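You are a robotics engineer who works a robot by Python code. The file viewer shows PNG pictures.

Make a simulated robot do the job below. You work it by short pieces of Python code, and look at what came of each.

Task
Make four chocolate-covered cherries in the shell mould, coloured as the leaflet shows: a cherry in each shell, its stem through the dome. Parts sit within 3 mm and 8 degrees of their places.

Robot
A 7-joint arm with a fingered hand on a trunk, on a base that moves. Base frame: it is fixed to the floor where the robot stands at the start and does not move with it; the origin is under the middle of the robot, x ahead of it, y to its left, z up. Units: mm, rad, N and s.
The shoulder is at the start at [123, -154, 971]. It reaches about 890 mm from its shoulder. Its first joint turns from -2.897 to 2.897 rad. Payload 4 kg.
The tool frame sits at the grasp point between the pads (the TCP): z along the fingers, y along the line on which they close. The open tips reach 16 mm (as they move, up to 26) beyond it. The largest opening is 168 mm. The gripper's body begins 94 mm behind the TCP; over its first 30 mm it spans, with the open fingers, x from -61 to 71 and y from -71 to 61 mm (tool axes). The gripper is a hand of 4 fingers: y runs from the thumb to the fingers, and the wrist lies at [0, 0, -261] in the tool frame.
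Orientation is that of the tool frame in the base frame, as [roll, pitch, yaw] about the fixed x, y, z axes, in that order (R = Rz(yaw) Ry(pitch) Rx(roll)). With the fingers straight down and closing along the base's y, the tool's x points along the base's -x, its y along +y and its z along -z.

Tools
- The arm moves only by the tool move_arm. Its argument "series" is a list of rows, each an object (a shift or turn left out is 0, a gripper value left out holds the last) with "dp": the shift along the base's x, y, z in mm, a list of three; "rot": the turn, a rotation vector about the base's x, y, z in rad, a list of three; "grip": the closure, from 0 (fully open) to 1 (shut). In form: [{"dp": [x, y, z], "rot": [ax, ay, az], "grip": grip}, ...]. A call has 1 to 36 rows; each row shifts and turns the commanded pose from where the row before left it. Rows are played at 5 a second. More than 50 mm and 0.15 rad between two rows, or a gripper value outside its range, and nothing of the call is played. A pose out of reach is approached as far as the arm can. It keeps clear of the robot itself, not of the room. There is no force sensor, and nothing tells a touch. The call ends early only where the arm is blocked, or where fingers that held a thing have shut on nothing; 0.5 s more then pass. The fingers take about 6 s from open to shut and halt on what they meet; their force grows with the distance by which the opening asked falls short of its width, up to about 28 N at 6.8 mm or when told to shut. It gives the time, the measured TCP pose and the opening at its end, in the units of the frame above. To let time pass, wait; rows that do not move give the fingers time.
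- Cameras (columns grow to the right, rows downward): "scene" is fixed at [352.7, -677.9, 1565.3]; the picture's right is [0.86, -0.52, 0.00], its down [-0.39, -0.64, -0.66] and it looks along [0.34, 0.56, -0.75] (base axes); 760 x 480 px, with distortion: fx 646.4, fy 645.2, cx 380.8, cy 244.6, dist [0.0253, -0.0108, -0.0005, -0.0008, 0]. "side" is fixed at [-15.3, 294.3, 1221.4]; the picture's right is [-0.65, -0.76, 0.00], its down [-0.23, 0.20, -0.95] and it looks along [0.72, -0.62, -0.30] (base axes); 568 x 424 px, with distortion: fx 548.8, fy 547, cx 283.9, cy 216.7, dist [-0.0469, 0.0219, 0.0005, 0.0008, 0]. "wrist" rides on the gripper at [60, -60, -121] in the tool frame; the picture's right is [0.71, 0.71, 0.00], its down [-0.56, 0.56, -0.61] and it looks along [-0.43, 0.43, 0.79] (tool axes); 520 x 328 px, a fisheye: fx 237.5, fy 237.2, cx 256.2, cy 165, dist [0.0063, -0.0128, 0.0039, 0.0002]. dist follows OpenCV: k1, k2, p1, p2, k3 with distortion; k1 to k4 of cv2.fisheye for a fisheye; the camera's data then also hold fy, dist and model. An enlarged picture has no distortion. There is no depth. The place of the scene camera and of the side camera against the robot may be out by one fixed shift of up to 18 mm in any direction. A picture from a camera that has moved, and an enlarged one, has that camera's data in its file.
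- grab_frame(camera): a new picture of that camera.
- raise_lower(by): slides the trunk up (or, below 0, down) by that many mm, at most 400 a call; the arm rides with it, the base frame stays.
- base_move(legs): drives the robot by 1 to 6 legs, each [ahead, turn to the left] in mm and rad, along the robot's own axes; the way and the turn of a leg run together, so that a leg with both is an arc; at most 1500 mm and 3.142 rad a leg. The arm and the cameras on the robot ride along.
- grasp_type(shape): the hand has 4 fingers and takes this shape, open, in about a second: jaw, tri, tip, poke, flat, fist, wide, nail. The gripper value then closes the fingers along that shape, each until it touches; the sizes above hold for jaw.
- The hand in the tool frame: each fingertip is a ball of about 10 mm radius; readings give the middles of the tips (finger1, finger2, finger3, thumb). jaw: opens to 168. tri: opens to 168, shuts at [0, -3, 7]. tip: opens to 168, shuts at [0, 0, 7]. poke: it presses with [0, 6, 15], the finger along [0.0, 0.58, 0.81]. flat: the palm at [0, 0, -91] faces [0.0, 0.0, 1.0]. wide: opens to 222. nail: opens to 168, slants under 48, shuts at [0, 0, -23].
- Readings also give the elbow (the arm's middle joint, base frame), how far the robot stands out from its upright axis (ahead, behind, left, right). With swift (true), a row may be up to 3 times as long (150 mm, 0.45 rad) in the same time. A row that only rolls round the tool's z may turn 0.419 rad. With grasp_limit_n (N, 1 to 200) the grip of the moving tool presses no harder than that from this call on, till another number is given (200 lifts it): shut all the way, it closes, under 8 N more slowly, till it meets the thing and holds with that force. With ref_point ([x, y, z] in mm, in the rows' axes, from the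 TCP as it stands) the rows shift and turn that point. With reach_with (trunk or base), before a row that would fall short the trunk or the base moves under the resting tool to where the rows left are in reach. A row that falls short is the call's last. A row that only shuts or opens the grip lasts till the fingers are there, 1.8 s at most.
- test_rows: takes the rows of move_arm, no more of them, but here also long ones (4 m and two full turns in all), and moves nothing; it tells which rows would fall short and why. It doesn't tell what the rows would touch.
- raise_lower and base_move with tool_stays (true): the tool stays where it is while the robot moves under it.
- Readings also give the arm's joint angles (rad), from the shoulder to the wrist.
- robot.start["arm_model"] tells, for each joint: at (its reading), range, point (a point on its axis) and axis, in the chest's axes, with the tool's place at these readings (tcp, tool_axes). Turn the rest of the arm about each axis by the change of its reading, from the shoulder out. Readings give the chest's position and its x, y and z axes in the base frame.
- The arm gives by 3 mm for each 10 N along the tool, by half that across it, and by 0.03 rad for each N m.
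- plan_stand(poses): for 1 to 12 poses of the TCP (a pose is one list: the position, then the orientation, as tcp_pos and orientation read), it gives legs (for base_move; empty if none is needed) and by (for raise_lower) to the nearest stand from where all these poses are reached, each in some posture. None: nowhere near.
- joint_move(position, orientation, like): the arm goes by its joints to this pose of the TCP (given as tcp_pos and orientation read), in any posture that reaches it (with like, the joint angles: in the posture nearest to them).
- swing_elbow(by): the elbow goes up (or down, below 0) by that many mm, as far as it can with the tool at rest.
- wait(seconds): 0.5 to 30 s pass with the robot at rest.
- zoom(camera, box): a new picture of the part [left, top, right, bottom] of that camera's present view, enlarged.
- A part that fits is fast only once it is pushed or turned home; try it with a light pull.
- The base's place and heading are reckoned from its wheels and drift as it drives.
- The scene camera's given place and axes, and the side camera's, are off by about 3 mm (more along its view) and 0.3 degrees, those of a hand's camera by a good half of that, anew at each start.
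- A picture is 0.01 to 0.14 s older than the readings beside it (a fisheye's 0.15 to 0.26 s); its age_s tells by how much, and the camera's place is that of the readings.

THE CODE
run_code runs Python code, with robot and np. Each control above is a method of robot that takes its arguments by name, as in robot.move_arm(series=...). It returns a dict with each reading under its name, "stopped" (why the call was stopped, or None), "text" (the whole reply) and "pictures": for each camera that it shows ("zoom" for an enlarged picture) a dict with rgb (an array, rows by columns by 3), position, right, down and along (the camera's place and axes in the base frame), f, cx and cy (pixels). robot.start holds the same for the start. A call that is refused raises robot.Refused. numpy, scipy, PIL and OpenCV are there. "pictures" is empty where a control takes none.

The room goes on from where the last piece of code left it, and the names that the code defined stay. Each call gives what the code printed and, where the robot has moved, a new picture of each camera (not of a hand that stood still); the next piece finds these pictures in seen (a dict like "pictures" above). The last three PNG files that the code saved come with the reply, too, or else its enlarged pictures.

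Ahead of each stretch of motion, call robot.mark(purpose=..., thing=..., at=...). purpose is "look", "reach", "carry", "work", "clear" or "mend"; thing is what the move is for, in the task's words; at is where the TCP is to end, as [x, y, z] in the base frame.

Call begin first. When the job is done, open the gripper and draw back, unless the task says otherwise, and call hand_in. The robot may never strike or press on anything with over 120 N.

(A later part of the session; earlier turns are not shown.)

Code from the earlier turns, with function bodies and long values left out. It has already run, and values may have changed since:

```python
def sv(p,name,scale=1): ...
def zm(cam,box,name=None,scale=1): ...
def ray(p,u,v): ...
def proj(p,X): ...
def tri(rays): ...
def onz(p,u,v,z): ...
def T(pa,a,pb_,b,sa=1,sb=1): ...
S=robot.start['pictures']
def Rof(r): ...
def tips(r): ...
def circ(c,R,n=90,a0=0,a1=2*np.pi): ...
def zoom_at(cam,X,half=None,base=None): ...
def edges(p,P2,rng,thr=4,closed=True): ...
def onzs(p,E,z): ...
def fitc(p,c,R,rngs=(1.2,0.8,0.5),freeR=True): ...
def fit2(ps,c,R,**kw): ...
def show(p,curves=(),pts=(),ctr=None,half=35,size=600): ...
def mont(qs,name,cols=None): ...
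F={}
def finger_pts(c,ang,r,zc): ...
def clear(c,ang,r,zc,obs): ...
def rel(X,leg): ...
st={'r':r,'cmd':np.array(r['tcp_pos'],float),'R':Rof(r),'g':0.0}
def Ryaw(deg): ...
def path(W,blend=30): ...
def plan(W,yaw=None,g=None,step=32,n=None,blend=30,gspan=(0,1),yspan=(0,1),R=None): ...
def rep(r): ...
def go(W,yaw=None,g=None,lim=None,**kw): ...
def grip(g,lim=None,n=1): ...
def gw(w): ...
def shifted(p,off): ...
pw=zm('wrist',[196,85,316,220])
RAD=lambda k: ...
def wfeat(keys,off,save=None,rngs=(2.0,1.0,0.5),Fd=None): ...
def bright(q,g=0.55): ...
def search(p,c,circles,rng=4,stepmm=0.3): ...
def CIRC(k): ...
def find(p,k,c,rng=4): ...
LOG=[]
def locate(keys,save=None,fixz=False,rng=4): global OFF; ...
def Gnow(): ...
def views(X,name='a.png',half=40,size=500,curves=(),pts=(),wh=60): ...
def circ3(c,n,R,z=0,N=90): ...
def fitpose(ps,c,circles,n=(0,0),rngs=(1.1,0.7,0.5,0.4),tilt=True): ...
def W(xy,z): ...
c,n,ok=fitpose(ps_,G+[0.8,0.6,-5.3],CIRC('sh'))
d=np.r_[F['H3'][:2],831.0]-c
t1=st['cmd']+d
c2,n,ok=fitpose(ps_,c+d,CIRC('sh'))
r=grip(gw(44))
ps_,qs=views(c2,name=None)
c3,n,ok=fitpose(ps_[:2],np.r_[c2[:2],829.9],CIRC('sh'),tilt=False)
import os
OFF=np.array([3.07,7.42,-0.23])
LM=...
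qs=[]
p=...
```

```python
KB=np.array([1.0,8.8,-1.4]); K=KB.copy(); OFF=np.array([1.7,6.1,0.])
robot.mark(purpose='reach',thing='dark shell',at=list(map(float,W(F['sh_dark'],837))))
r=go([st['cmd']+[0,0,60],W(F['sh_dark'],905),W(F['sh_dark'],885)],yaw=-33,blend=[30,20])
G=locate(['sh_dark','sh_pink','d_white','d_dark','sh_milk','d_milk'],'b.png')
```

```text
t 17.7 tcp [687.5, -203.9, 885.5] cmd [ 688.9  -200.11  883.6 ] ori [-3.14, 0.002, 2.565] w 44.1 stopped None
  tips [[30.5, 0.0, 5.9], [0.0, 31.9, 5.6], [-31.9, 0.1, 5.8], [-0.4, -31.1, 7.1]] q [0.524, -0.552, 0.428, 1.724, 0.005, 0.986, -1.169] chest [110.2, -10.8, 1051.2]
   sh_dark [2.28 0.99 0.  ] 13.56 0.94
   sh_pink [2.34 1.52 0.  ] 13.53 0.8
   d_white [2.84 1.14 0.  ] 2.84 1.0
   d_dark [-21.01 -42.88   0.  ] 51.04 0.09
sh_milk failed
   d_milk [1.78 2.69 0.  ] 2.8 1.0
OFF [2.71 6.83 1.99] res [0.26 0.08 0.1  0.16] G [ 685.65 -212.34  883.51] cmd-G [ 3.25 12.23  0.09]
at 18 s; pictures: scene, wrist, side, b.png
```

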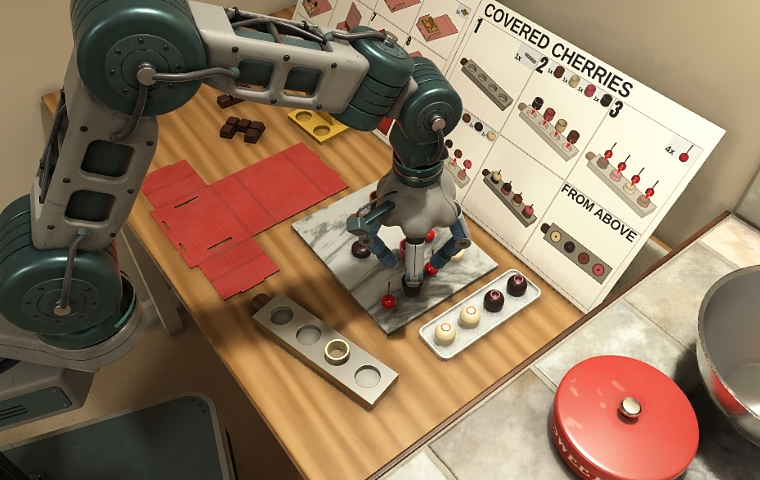

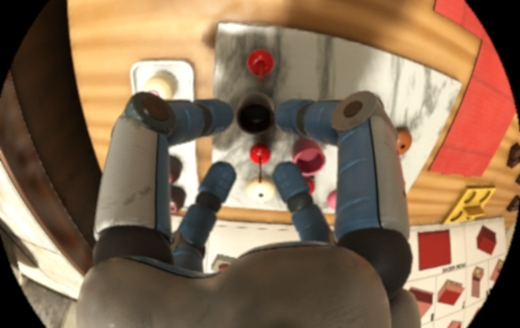

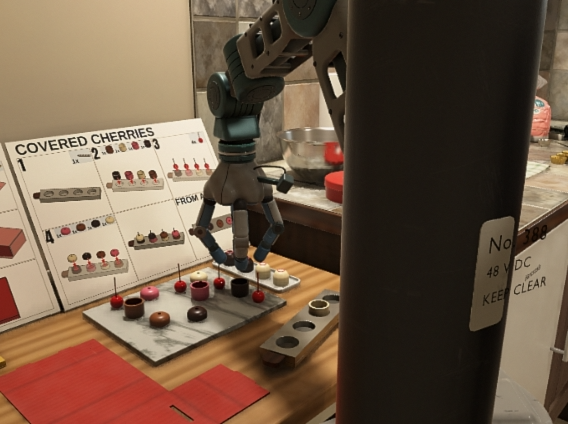

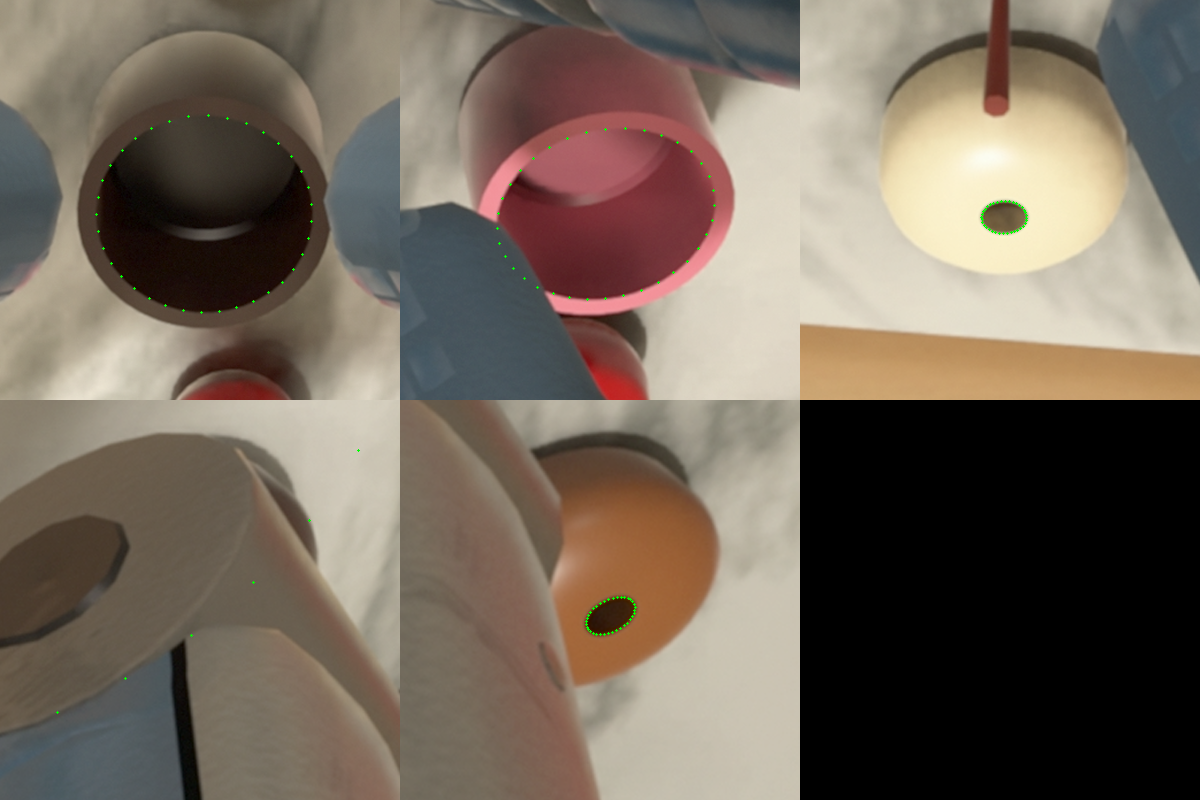

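```python
def down_to(xy,z,G,n=6,frac=0.6,**kw):
    t=st['cmd']+np.r_[np.array(xy)[:2],z]-G
    return go([t+[0,0,(G[2]-z)*frac],t],n=n,blend=5,**kw)
r=down_to(F['sh_dark'],836.8,G)
G=locate(['sh_dark','sh_pink','d_white','d_milk'],'b.png')
```

```text
t 19.4 tcp [689.4, -198.1, 840.5] cmd [ 691.15 -196.68  836.89] ori [-3.14, 0.003, 2.565] w 44.1 stopped None
  tips [[30.5, 0.0, 5.9], [0.0, 31.9, 5.6], [-31.9, 0.1, 5.8], [-0.4, -31.1, 7.1]] q [0.52, -0.555, 0.52, 1.761, 0.003, 0.857, -1.161] chest [110.0, -10.7, 1051.2]
   sh_dark [0.29 0.84 0.  ] 13.4 0.97
   sh_pink [0.13 0.81 0.  ] 13.36 0.59
   d_white [0.07 0.65 0.  ] 2.8 0.98
   d_milk [0.12 0.83 0.  ] 2.77 1.0
OFF [2.86 7.61 2.01] res [0.13 0.04 0.13 0.05] G [ 687.41 -207.32  838.48] cmd-G [ 3.74 10.64 -1.59]
at 19 s; pictures: scene, wrist, side, b.png
```

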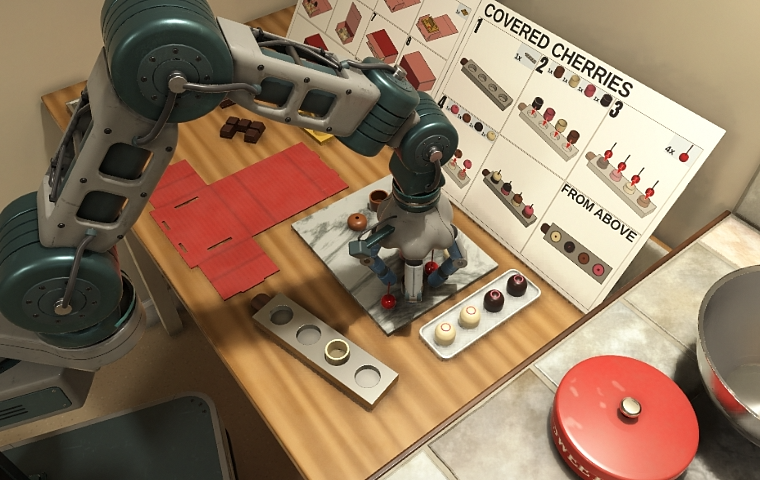

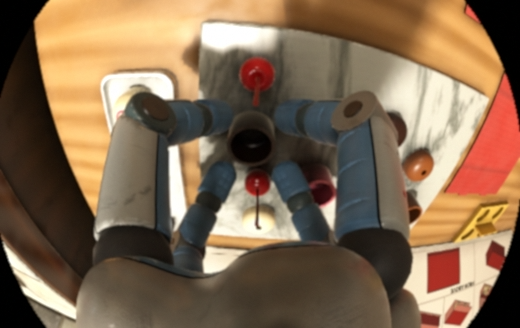

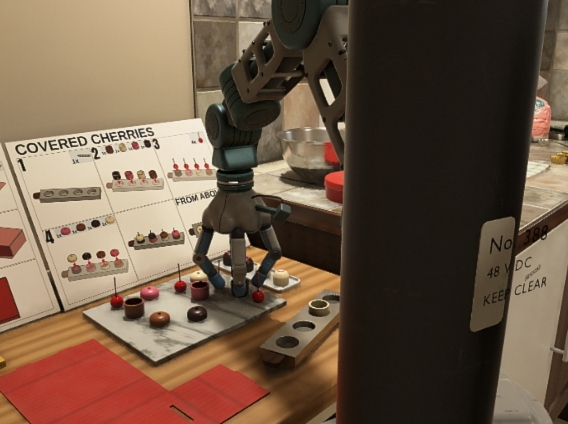

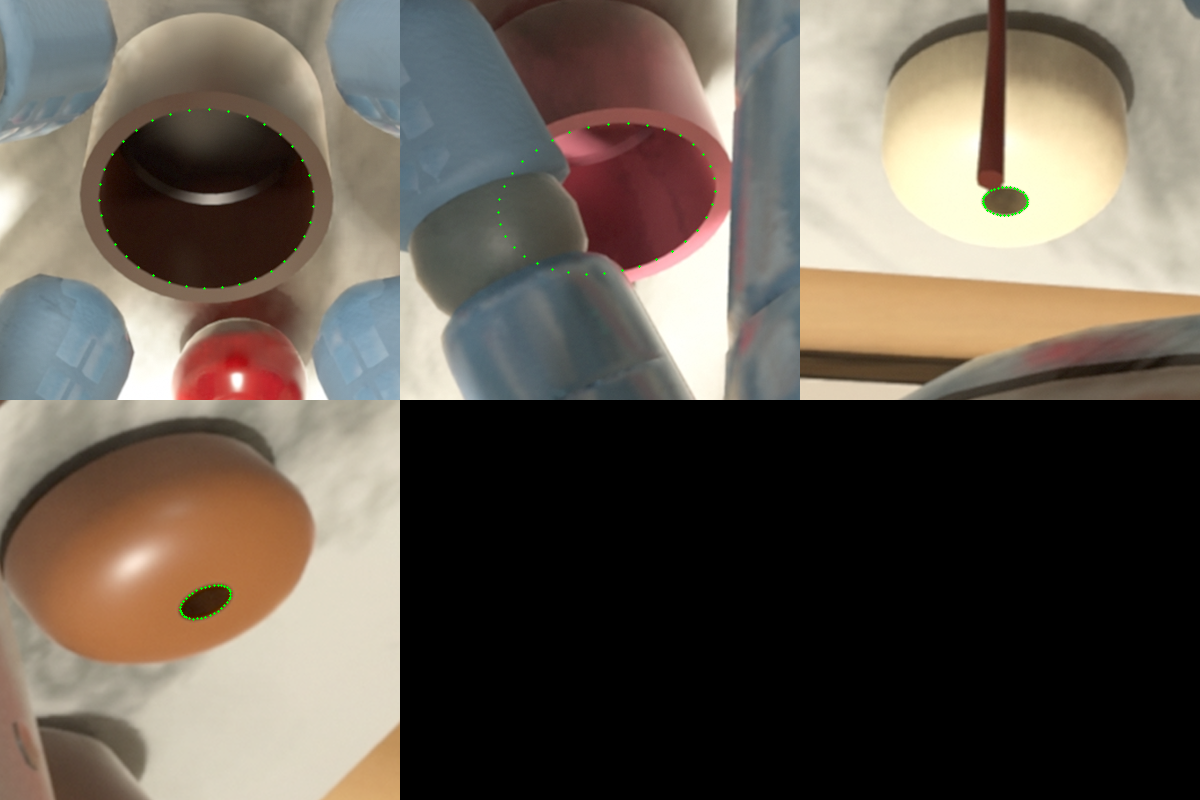

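```python
def AX(p): return np.stack([p['right'],p['down'],p['along']],1)
GC=AX(pw).T@np.array([85.37,16.42,-121.43]); print(GC)
def locate(keys,save=None,z=None,rng=4,quiet=False):
    global OFF
    fr=robot.grab_frame(camera='wrist')['pictures']['wrist']
    if z is not None: OFF[2]=fr['position'][2]+(AX(fr)@GC)[2]-z
    base=shifted(fr,OFF); rs=[];qs=[];ds=[]
    for k in keys:
        try:
            p=zoom_at('wrist',F[k],half=43,base=base); q=shifted(p,OFF)
            c,R,ok=find(q,k,F[k],rng)
        except Exception as ex: print('  ',k,'failed'); continue
        d=c-q['position']; good=ok>0.38 and abs(R-RAD(k))<0.4
        if not quiet: print('  ',k,c-F[k],round(R,2),round(ok,2),good)
        if good: rs.append((F[k],d/np.linalg.norm(d))); ds.append(c-F[k])
        qs.append(show(bright(q,.7),[circ(c,R,36)] if good else [],[],F[k],25,400))
    if save: mont(qs,save,min(3,len(qs)))
    e=[]
    if len(rs)>=2 and z is None: C,e=tri(rs); OFF=fr['position']-C
    elif len(rs): OFF=OFF+np.mean(ds,0)
    else: raise RuntimeError('no landmark')
    G=fr['position']-OFF+AX(fr)@GC; r=st['r']
    LOG.append((st['cmd'].copy(),np.array(r['tcp_pos']),G,OFF.copy())); print('OFF',OFF,'res',np.array(e),'G',G,'cmd-G',st['cmd']-G,'tcp-G',r['tcp_pos']-G); st['G']=G
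    return G
G=locate(['sh_dark','sh_pink','d_white','d_milk'])
ps_,qs=views(F['sh_dark'],pts=[G-[0,0,7]])
```

```text
[ -1.24  -6.16 149.22]
   sh_dark [0.14 0.07 0.  ] 13.4 0.98 True
   sh_pink [-0.09 -0.07  0.  ] 13.34 0.6 True
   d_white [-0.1  -0.12  0.  ] 2.81 0.98 True
   d_milk [-0.05  0.03  0.  ] 2.77 1.0 True
OFF [2.86 7.6  2.  ] res [0.14 0.06 0.1  0.06] G [ 689.71 -206.46  838.07] cmd-G [ 1.44  9.78 -1.18] tcp-G [-0.31  8.36  2.43]
at 19 s; pictures: a.png
```

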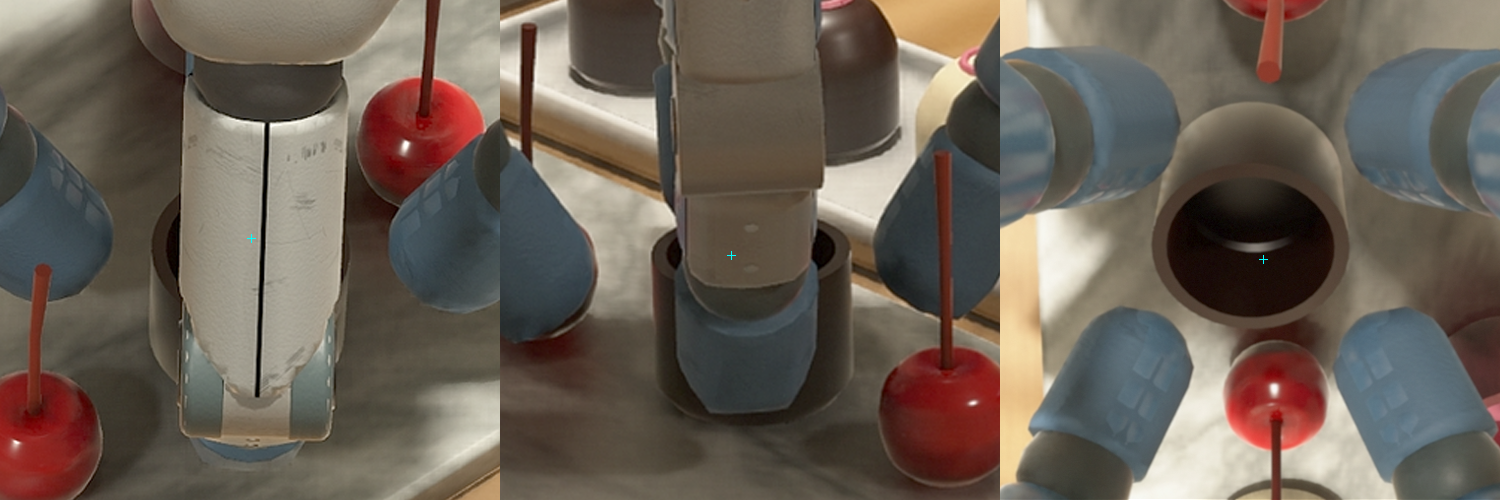

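```python
def close_at(xy,z,G,w=20,lim=6,tol=0.8):
    d=np.r_[np.array(xy)[:2],z]-G; rows=[]
    if np.linalg.norm(d)>tol: rows=[{'dp':[float(x) for x in d]}]; st['cmd']=st['cmd']+d; G=G+d
    r=robot.move_arm(series=rows+[{'grip':float(gw(w))}],grasp_limit_n=lim); st.update(r=r,g=gw(w)); rep(r); return G
G=close_at(F['sh_dark'],836.8,G,lim=5)
assert 27<st['r']['width']<34
K=st['cmd']-G
robot.mark(purpose='carry',thing='dark shell',at=list(map(float,W(F['H1'],837))))
r=go([W(F['sh_dark'],908),W([600,-184],908),W(F['H1'],885),W(F['H1'],852)],yaw=-27,blend=[14,40,20],yspan=(0.25,0.9))
G=locate(['H2','sh_white','H4','d_dark','d_milk'],'b.png',z=853)
ps_,qs=views(G-[0,0,5],name=None)
def held_shell(G,H,ps_):
    best=None
    for dz in (-2,0,2):
        c0=search(ps_[1],G+[0.3,0.3,-5+dz],CIRC('sh'),3,0.5)
        c,n,ok=fitpose(ps_,c0,CIRC('sh'),tilt=False)
        if best is None or ok>best[2]: best=(c,n,ok)
    c,n,ok=fitpose(ps_,best[0],CIRC('sh'),rngs=(0.6,0.4))
    print('shell',c,np.degrees(n),ok,'rel G',c-G,'to pocket',c-H,'| fixed only',fitpose(ps_[:2],c,CIRC('sh'),tilt=False)[0]-H)
    mont([show(bright(p,.55),[circ3(c,n,13.47,0,30),circ(H,17,30)],[],c-[0,0,12],40,500) for p in ps_],'a.png')
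    return c
c=held_shell(G,F['H1'],ps_)
```

```text
t 20.7 tcp [688.1, -199.7, 837.7] cmd [ 689.35 -199.13  835.62] ori [-3.14, 0.003, 2.565] w 27.2 stopped None
  tips [[22.8, -0.3, 6.1], [-0.4, 23.8, 6.7], [-22.6, 0.6, 5.7], [-0.3, -20.4, 6.6]] q [0.524, -0.555, 0.522, 1.766, 0.003, 0.852, -1.166] chest [110.1, -10.7, 1051.2]
t 23.5 tcp [504.3, -147.6, 852.3] cmd [ 504.71 -146.46  850.82] ori [-3.141, 0.002, 2.673] w 27.2 stopped None
  tips [[22.8, -0.3, 6.1], [0.2, 23.9, 5.7], [-22.6, 0.6, 5.7], [-0.3, -20.4, 6.6]] q [0.791, -1.044, 0.003, 2.459, 0.0, 0.677, -1.045] chest [110.2, -10.7, 1051.7]
   H2 [2.28 3.64 0.  ] 17.2 0.12 False
   sh_white [1.1  0.57 0.  ] 13.34 0.48 True
   H4 [0.14 0.84 0.  ] 16.95 0.98 True
   d_dark [-3.56 -3.54  0.  ] 2.57 0.38 False
   d_milk failed
OFF [ 3.48  8.3  -0.81] res [] G [ 501.68 -156.31  853.  ] cmd-G [ 3.03  9.84 -2.18] tcp-G [ 2.62  8.71 -0.7 ]
shell [ 503.31 -154.95  846.68] [-0.62  0.94] 180 rel G [ 1.63  1.36 -6.32] to pocket [ 0.04  1.3  30.04] | fixed only [-0.37  1.84 30.13]
at 24 s; pictures: scene, wrist, side, b.png, a.png
```

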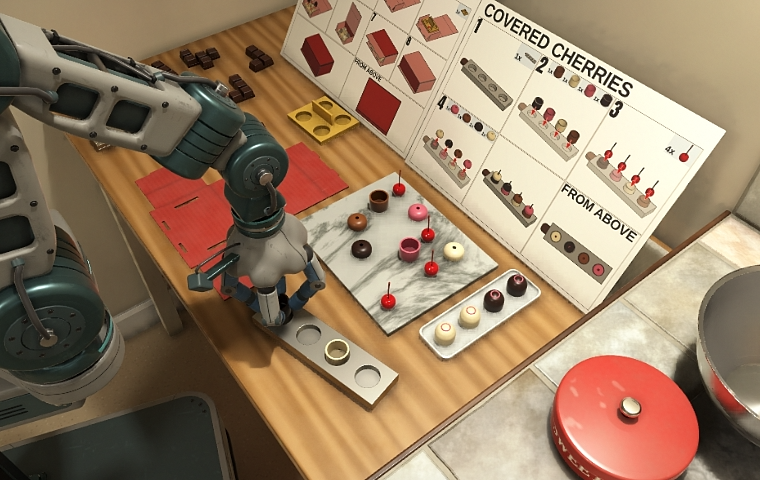

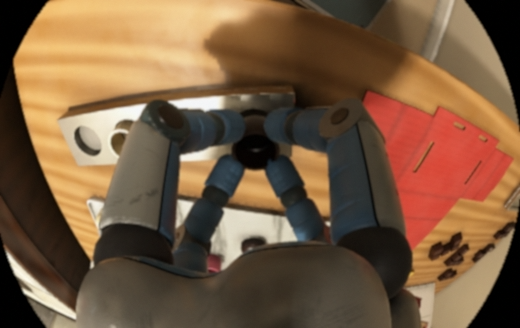

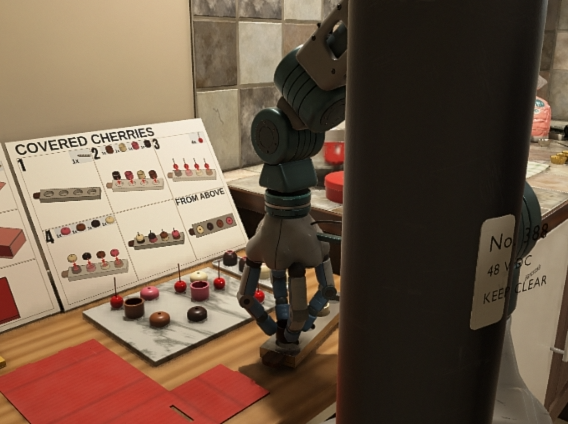

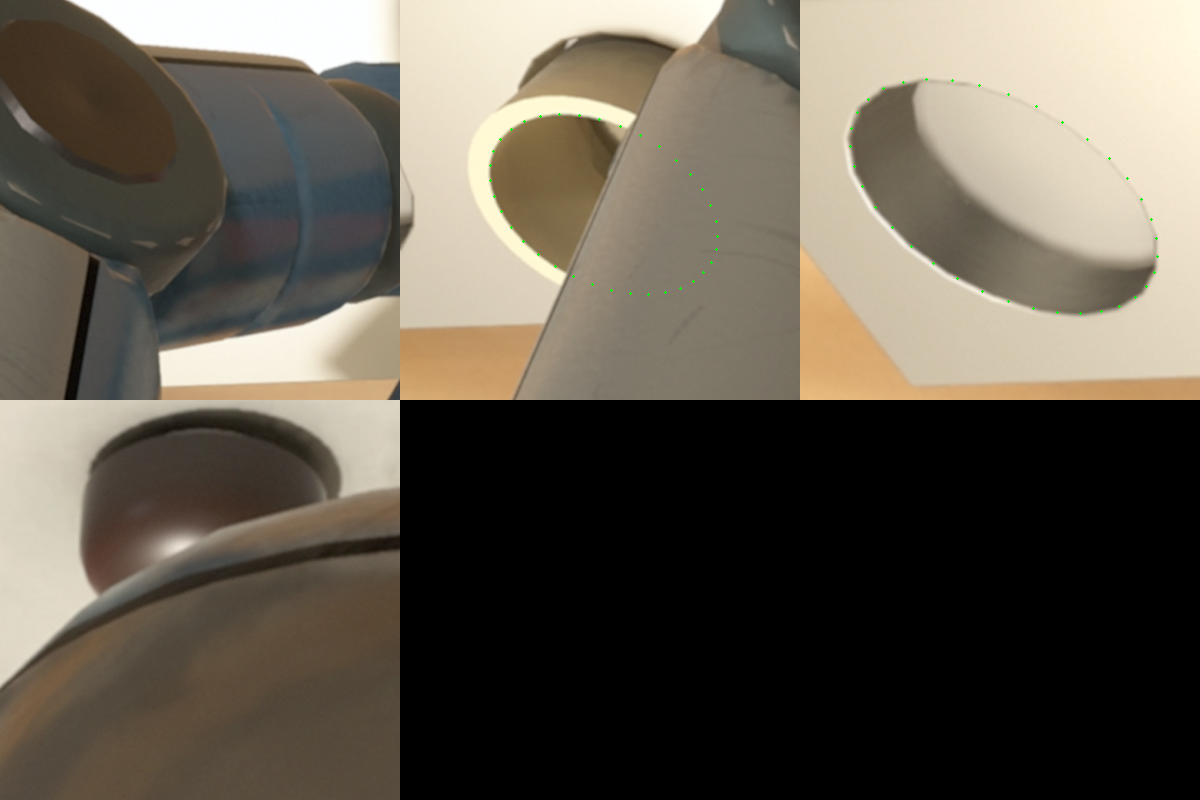

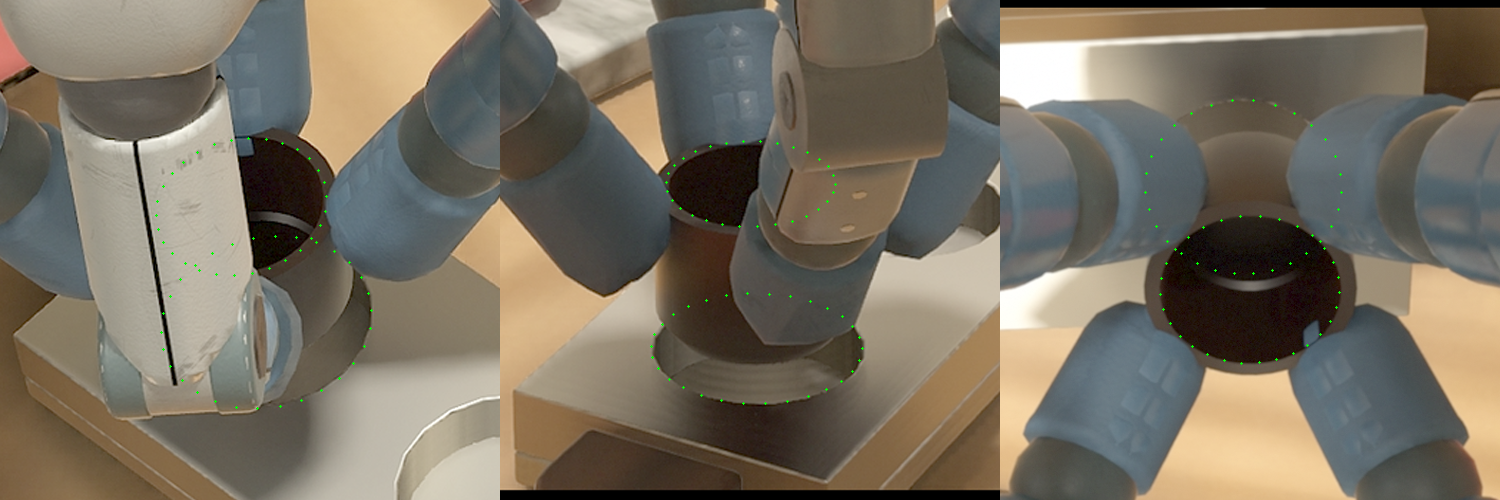

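```python
def seat_shell(c,H,z=830.6):
    d=np.r_[H[:2],z+H[2]-816.9]-c; t1=st['cmd']+d
    go([t1+[0,0,-d[2]*0.72],t1],n=6,blend=2)
    ps_,qs=views(c+d,name=None)
    best=None
    for dz in (-1,0.5,2):
        c0=search(ps_[1],c+d+[0,0,dz],CIRC('sh'),2,0.5); o=fitpose(ps_[:2],c0,CIRC('sh'),tilt=False)
        if best is None or o[2]>best[2]: best=o
    c2,n,ok=best; print('seated',c2,ok,'to pocket',c2-H)
    mont([show(bright(p,.6),[circ3(c2,n,13.47,0,30),circ(H,17,30)],[],c2-[0,0,6],40,500) for p in ps_],'a.png')
    return c2
c2=seat_shell(c+[-0.2,0.25,0],F['H1'])
if c2[2]<832.5 and np.linalg.norm((c2-F['H1'])[:2])<1.8:
    robot.mark(purpose='clear',thing='dark shell',at=list(map(float,st['cmd']+[0,0,50])))
    r=grip(gw(44))
    K=np.array([1.3,9.5,-1.2]); OFF=np.array([2.5,7,1.5])
    robot.mark(purpose='reach',thing='pink shell',at=list(map(float,W(F['sh_pink'],837))))
    r=go([st['cmd']+[0,0,60],W(F['sh_pink'],905),W(F['sh_pink'],885)],yaw=-30,blend=[30,20])
    G=locate(['sh_pink','d_white','d_dark','sh_milk','d_milk','d_pink'],'b.png')
```

```text
t 25.2 tcp [504.0, -148.2, 837.6] cmd [ 504.87 -148.02  834.49] ori [3.141, 0.002, 2.673] w 27.2 stopped None
  tips [[22.8, -0.3, 6.1], [0.2, 23.9, 5.7], [-22.6, 0.6, 5.7], [-0.3, -20.4, 6.6]] q [0.955, -1.248, 0.129, 2.372, 0.0, 0.639, -1.007] chest [110.1, -10.7, 1050.8]
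seated [ 504.58 -157.96  829.66] 84 to pocket [ 1.31 -1.71 13.01]
at 25 s; pictures: scene, wrist, side, a.png
```

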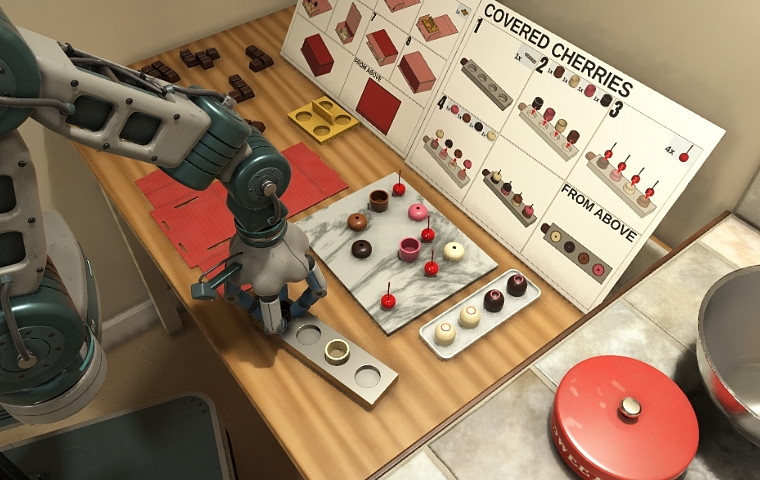

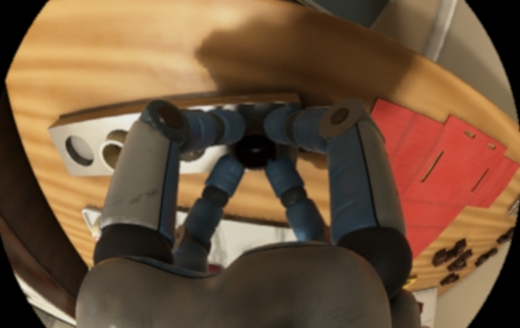

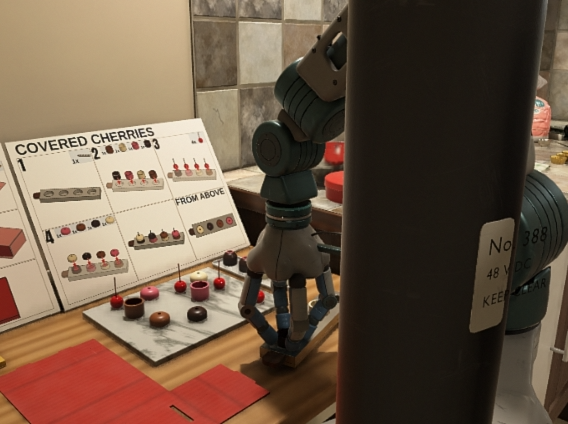

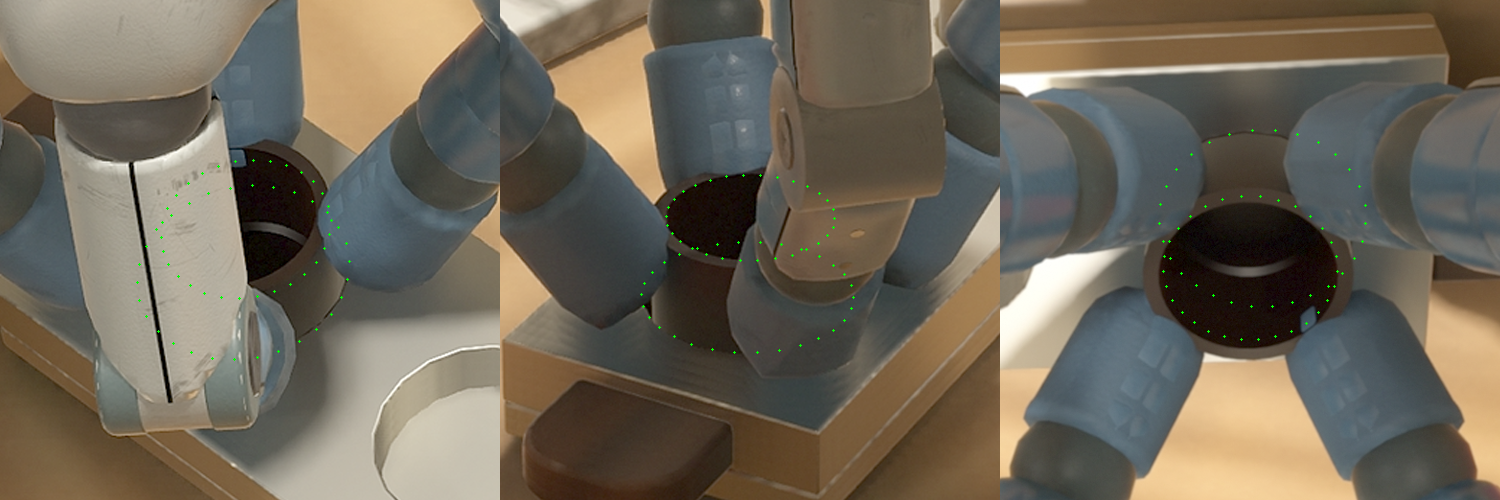

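```python
robot.mark(purpose='clear',thing='dark shell',at=list(map(float,st['cmd']+[0,0,50])))
r=grip(gw(44))
K=np.array([1.3,9.5,-1.2]); OFF=np.array([2.5,7,1.5])
robot.mark(purpose='reach',thing='pink shell',at=list(map(float,W(F['sh_pink'],837))))
r=go([st['cmd']+[0,0,60],W(F['sh_pink'],905),W(F['sh_pink'],885)],yaw=-30,blend=[30,20])
G=locate(['sh_pink','d_white','d_dark','sh_milk','d_milk','d_pink'],'b.png')
F['sh_dark']=c2.copy()
def remeasure(keys,save=None):
    qs=[]
    for k in keys:
        ps=[zoom_at(cn,F[k],base=S[cn]) for cn in ('scene','side')]
        rs=[find(p,k,F[k],3) for p in ps]
        X,e=tri([(p['position'],(r_[0]-p['position'])/np.linalg.norm(r_[0]-p['position'])) for p,r_ in zip(ps,rs)])
        print(k,X,'moved',X-F[k],[round(r_[2],2) for r_ in rs],round(e[0],2))
        if min(r_[2] for r_ in rs)>0.45 and e[0]<0.7: F[k]=X
        else: print('   not taken; scene only',rs[0][0]-F[k])
        qs+=[show(bright(p,.6),[circ(r_[0],r_[1],30)],[],F[k],25,300) for p,r_ in zip(ps,rs)]
    if save: mont(qs,save,4)
remeasure(['sh_dark','H2','sh_white','H4'],'a.png')
```

```text
t 26.6 tcp [504.0, -148.3, 837.7] cmd [ 504.87 -148.02  834.49] ori [3.141, 0.002, 2.673] w 44.6 stopped None
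  tips [[30.5, -0.2, 7.1], [1.1, 31.8, 7.2], [-30.9, 0.6, 6.6], [-0.3, -31.9, 6.7]] q [0.956, -1.246, 0.129, 2.372, 0.0, 0.639, -1.009] chest [110.1, -10.7, 1050.8]
t 29.3 tcp [723.0, -140.2, 885.9] cmd [ 723.22 -140.2   883.8 ] ori [3.14, 0.002, 2.619] w 44.6 stopped None
  tips [[30.5, -0.2, 7.1], [1.1, 31.8, 7.2], [-30.9, 0.6, 6.6], [-0.3, -31.9, 6.7]] q [0.592, -0.785, 0.559, 1.517, -0.003, 1.065, -1.047] chest [110.3, -10.6, 1050.8]
   sh_pink [-2.06  0.46  0.  ] 13.27 1.0 True
   d_white [-2.92  0.8   0.  ] 2.79 1.0 True
   d_dark [-1.24 -0.12  0.  ] 2.96 0.74 True
   sh_milk [ 7306.92 -9343.01     0.  ] 11871.79 0.01 False
   d_milk [  1.57 -68.23   0.  ] 72.42 0.01 False
   d_pink [ 5.4 -9.4  0. ] 14.97 0.16 False
OFF [ 1.56  7.71 -0.94] res [0.06 0.1  0.04] G [ 722.56 -149.68  886.25] cmd-G [ 0.66  9.48 -2.45] tcp-G [ 0.44  9.48 -0.35]
sh_dark [ 502.54 -156.47  830.15] moved [-2.04  1.49  0.5 ] [1.0, 1.0] 0.4
H2 [ 521.46 -205.1   816.76] moved [-0.02  0.01  0.  ] [0.84, 0.98] 0.38
sh_white [ 540.28 -254.    830.41] moved [0.38 0.28 0.29] [1.0, 1.0] 0.36
H4 [ 558.04 -302.74  817.01] moved [ 0.01  0.08 -0.05] [0.76, 0.64] 0.29
at 29 s; pictures: scene, wrist, side, b.png, a.png
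```

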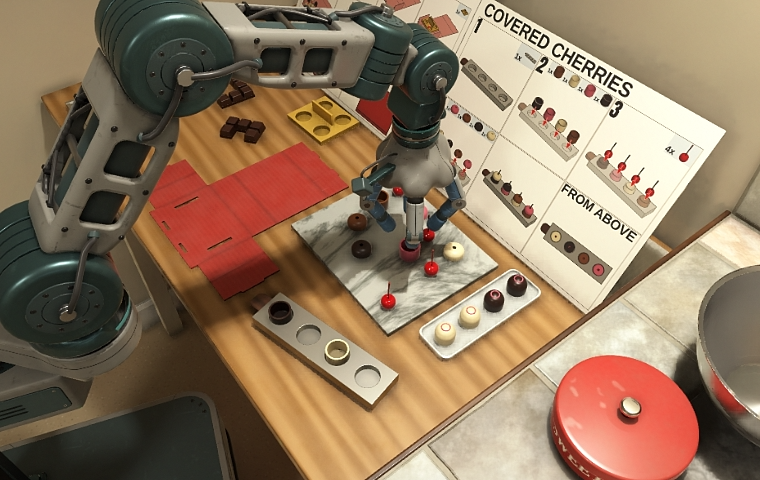

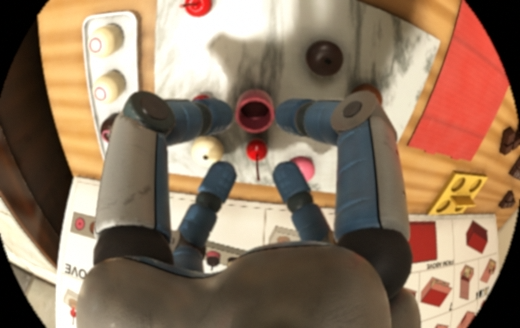

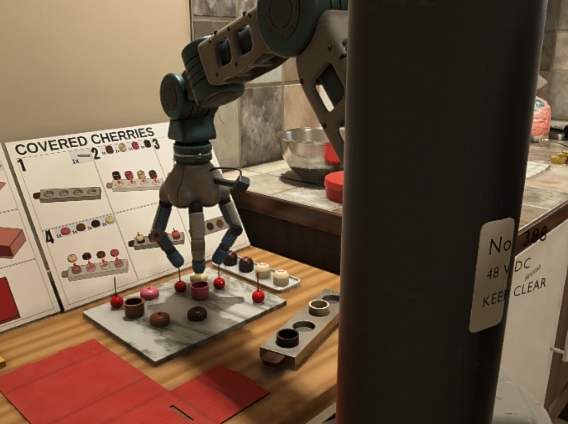

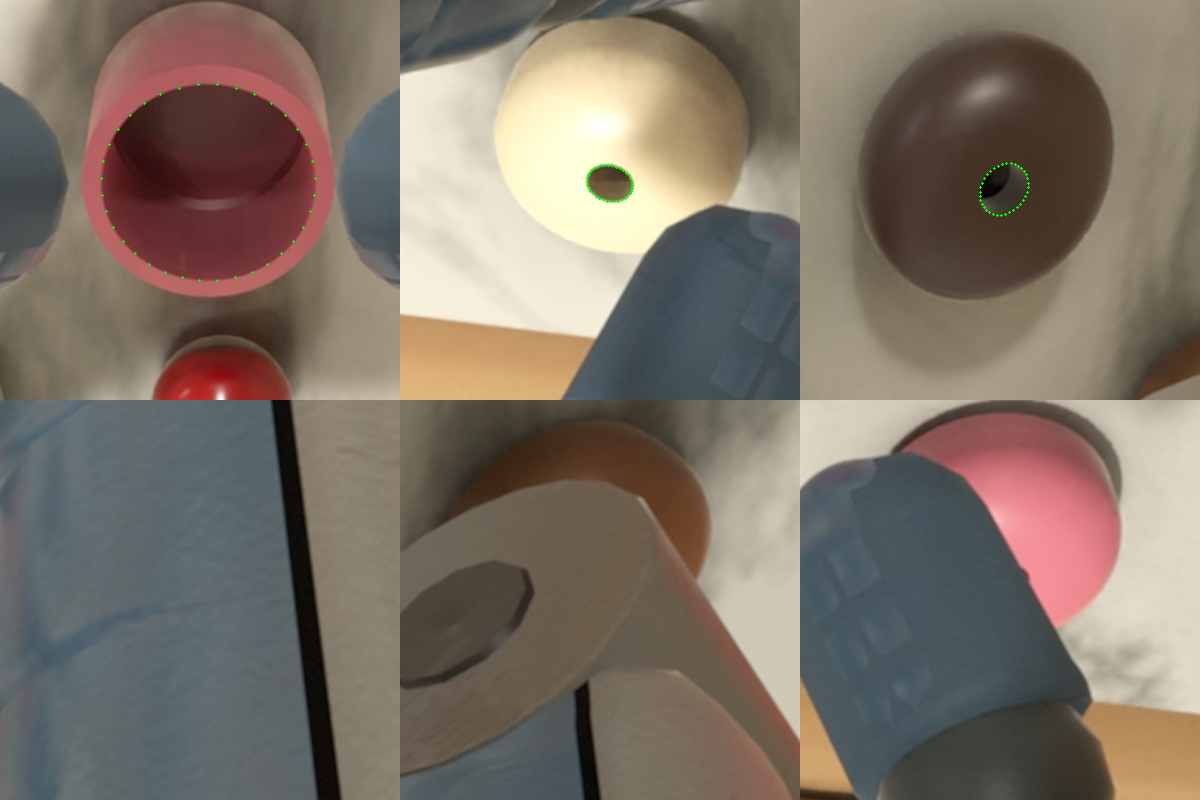

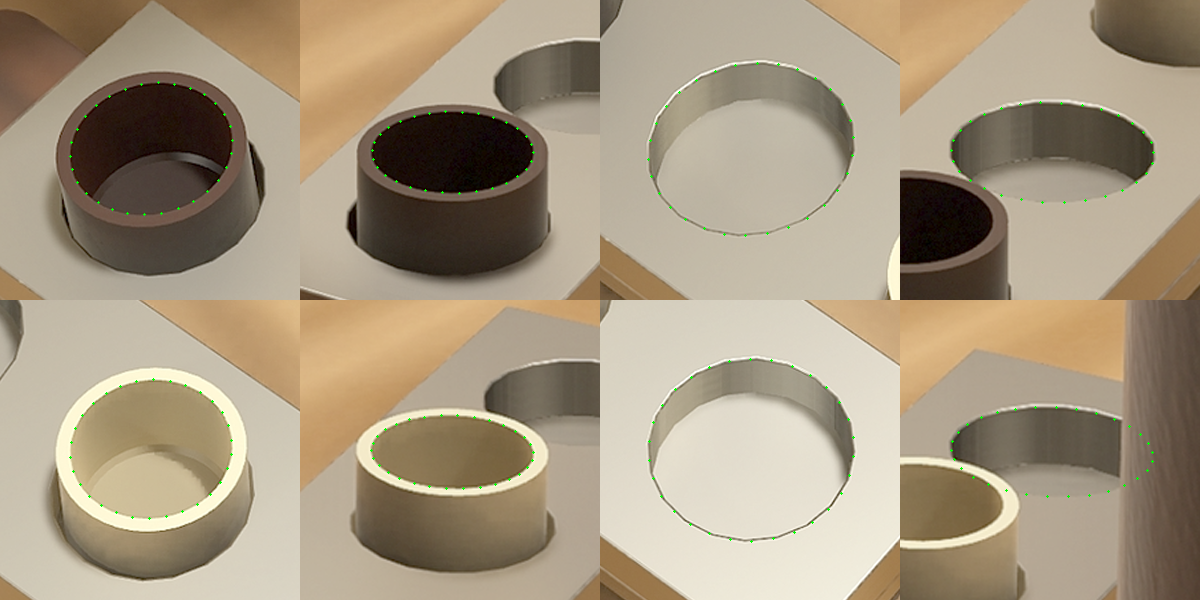

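```python
r=down_to(F['sh_pink'],836.8,G)
G=locate(['sh_pink','d_white','d_dark','d_pink'])
assert np.linalg.norm(G[:2]-F['sh_pink'][:2])<4
G=close_at(F['sh_pink'],836.8,G,lim=3,tol=1.3)
K=st['cmd']-G
ps_,qs=views(F['sh_pink'],name='c.png')
assert 26<st['r']['width']<33
robot.mark(purpose='carry',thing='pink shell',at=list(map(float,W(F['H2'],837))))
up=W(G,908); K=np.array([2,9,-2.0])
r=go([up,W([620,-175],908),W(F['H2'],890),W(F['H2'],852)],yaw=-27,blend=[14,40,20],yspan=(0.25,0.9))
OFF=np.array([3.3,8,0.])
G=locate(['sh_dark','sh_white','H4'],'b.png',z=852.5)
ps_,qs=views(G-[0,0,5],name=None)
c=held_shell(G,F['H2'],ps_)
```

```text
t 30.8 tcp [721.9, -140.9, 836.3] cmd [ 722.58 -140.21  834.35] ori [3.14, 0.003, 2.619] w 44.6 stopped None
  tips [[30.5, -0.2, 7.1], [1.1, 31.8, 7.2], [-30.9, 0.6, 6.6], [-0.3, -31.9, 6.7]] q [0.597, -0.794, 0.641, 1.567, -0.003, 0.93, -1.045] chest [110.2, -10.7, 1050.8]
   sh_pink [ 0.49 -0.08  0.  ] 13.63 1.0 True
   d_white [ 0.82 -0.61  0.  ] 2.84 0.87 True
   d_dark [-0.34  0.42  0.  ] 2.98 0.77 True
   d_pink failed
OFF [0.92 7.33 0.59] res [0.1  0.15 0.05] G [ 722.12 -148.86  837.18] cmd-G [ 0.46  8.65 -2.82] tcp-G [-0.22  7.96 -0.88]
t 31.7 tcp [721.9, -140.9, 836.5] cmd [ 722.58 -140.21  834.35] ori [3.14, 0.003, 2.619] w 31.5 stopped None
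  tips [[23.4, -0.1, 5.7], [-0.1, 24.9, 6.0], [-23.7, 0.1, 6.6], [0.8, -23.3, 6.2]] q [0.597, -0.794, 0.641, 1.567, -0.003, 0.93, -1.045] chest [110.1, -10.7, 1050.8]
t 34.7 tcp [522.8, -197.0, 852.1] cmd [ 523.46 -196.1   850.  ] ori [3.138, -0.001, 2.669] w 31.5 stopped None
  tips [[23.4, -0.1, 5.7], [-0.1, 24.9, 6.0], [-23.7, 0.1, 6.6], [0.8, -23.3, 6.2]] q [0.963, -1.082, 0.145, 2.278, -0.003, 0.717, -1.176] chest [108.6, -9.6, 1050.7]
   sh_dark [ 2.06 -3.05  0.  ] 13.56 0.17 False
   sh_white [ 1.4  -0.76  0.  ] 13.47 0.34 False
   H4 [ 1.46 -1.18  0.  ] 17.41 0.36 False
Traceback (most recent call last):
  File "code28", line 12, in <module>
    G=locate(['sh_dark','sh_white','H4'],'b.png',z=852.5)
  File "code24", line 21, in locate
    else: raise RuntimeError('no landmark')
          ^^^^^^^^^^^^^^^^^^^^^^^^^^^^^^^^^
RuntimeError: no landmark
at 35 s; pictures: scene, wrist, side, c.png, b.png
```

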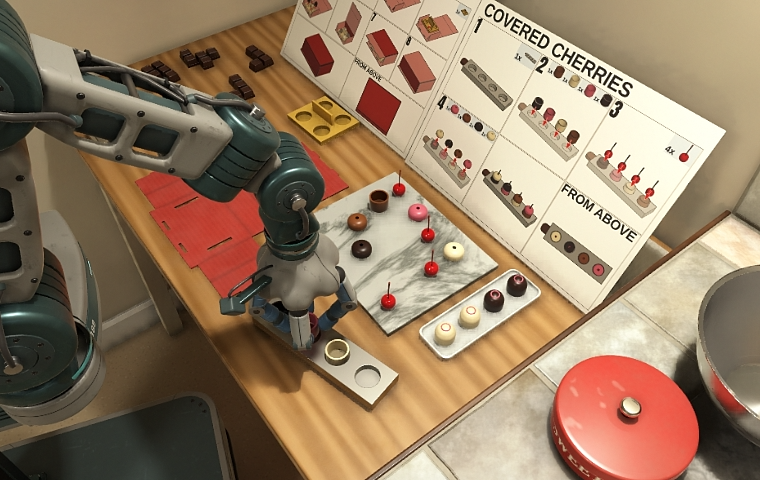

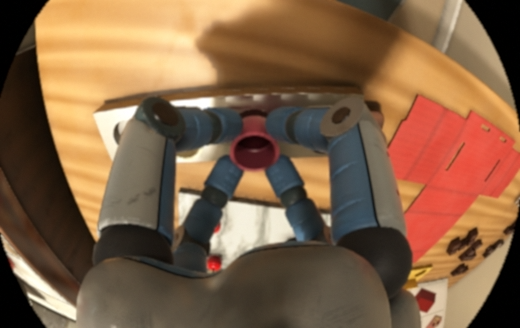

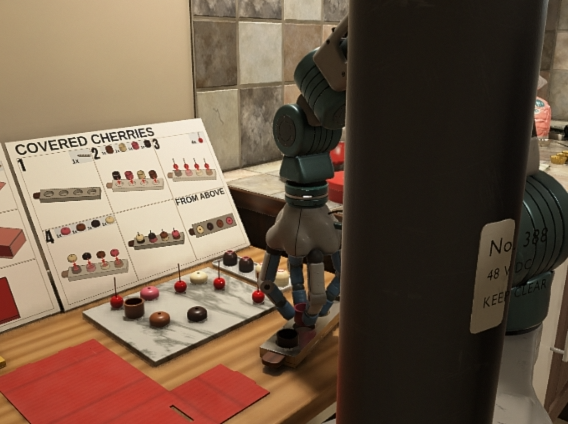

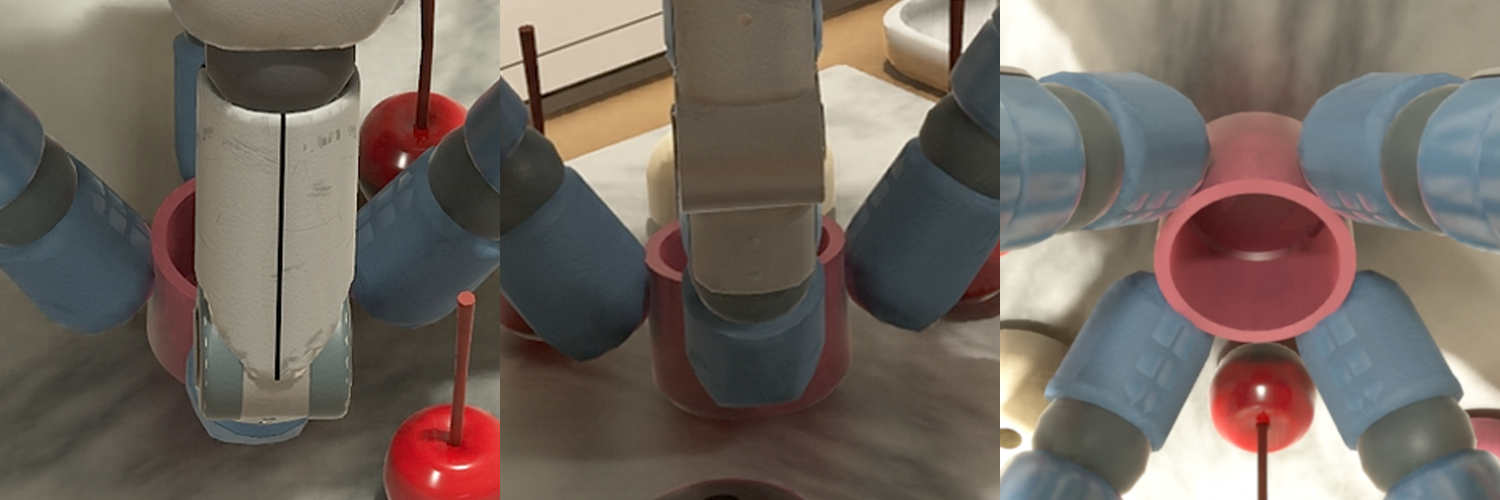

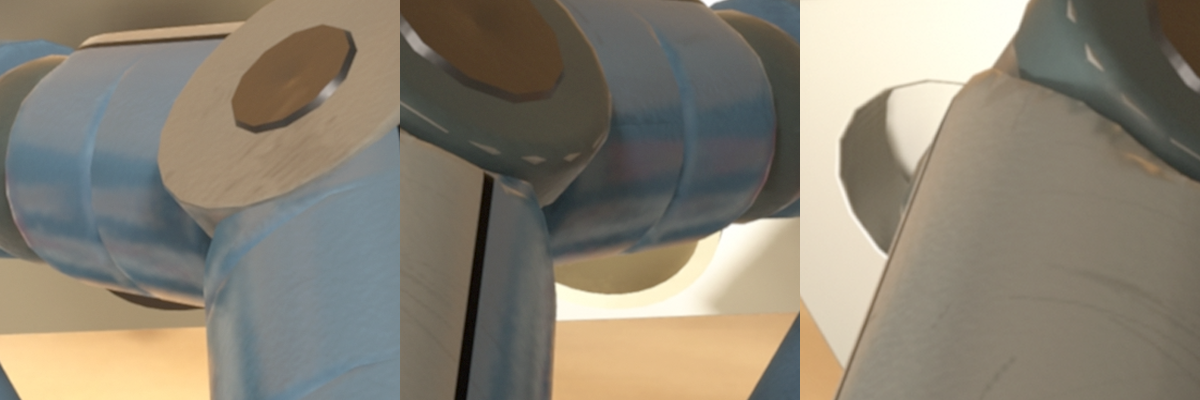

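```python
OFF=OFF+[1.43,-0.97,0]
fr=robot.grab_frame(camera='wrist'); print(fr['text']); fr=fr['pictures']['wrist']
G=fr['position']-OFF+AX(fr)@GC; print(G,OFF)
ps_,qs=views(G-[0,0,5],name=None)
c=held_shell(G,F['H2'],ps_)
```

```text
taken
[ 519.2  -204.76  852.5 ] [ 4.73  7.03 -1.7 ]
shell [ 521.96 -206.44  847.33] [0.65 0.83] 134 rel G [ 2.75 -1.69 -5.17] to pocket [ 0.49 -1.34 30.57] | fixed only [ 0.42 -1.29 30.49]
at 35 s; pictures: a.png
```

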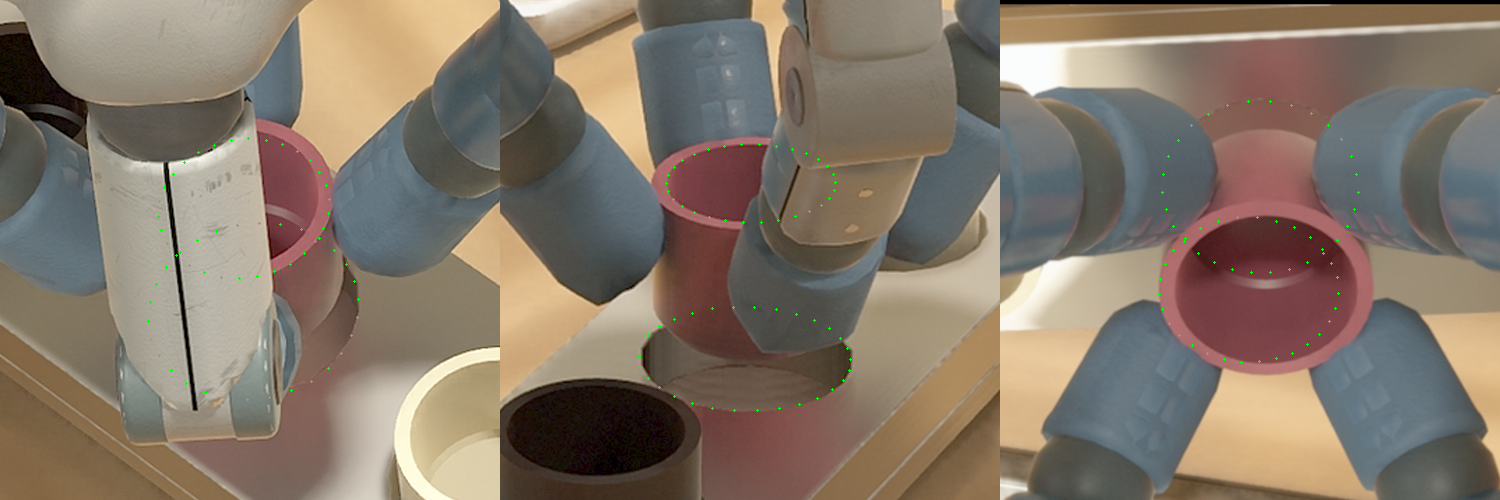

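```python
def best_shell(ps,c0,dzs=(-2,0,2),rng=3):
    best=None
    for dz in dzs:
        for p in ps:
            c1=search(p,c0+[0,0,dz],CIRC('sh'),rng,0.5)
            try: o=fitpose(ps,c1,CIRC('sh'),tilt=False)
            except Exception: continue
            if best is None or o[2]>best[2]: best=o
    return best
def held_shell(G,H,ps_):
    best=best_shell(ps_,G+[0.5,0.5,-5])
    c,n,ok=fitpose(ps_,best[0],CIRC('sh'),rngs=(0.6,0.4))
    print('shell',c,np.degrees(n),ok,'rel G',c-G,'to pocket',c-H,'| fixed only',fitpose(ps_[:2],c,CIRC('sh'),tilt=False)[0]-H)
    mont([show(bright(p,.55),[circ3(c,n,13.47,0,30),circ(H,17,30)],[],c-[0,0,12],40,500) for p in ps_],'a.png')
    return c
c=held_shell(G,F['H2'],ps_)
```

```text
shell [ 520.19 -204.24  848.72] [ 0.34 -0.  ] 213 rel G [ 0.99  0.52 -3.78] to pocket [-1.27  0.86 31.96] | fixed only [-0.51  0.39 31.58]
at 35 s; pictures: a.png
```

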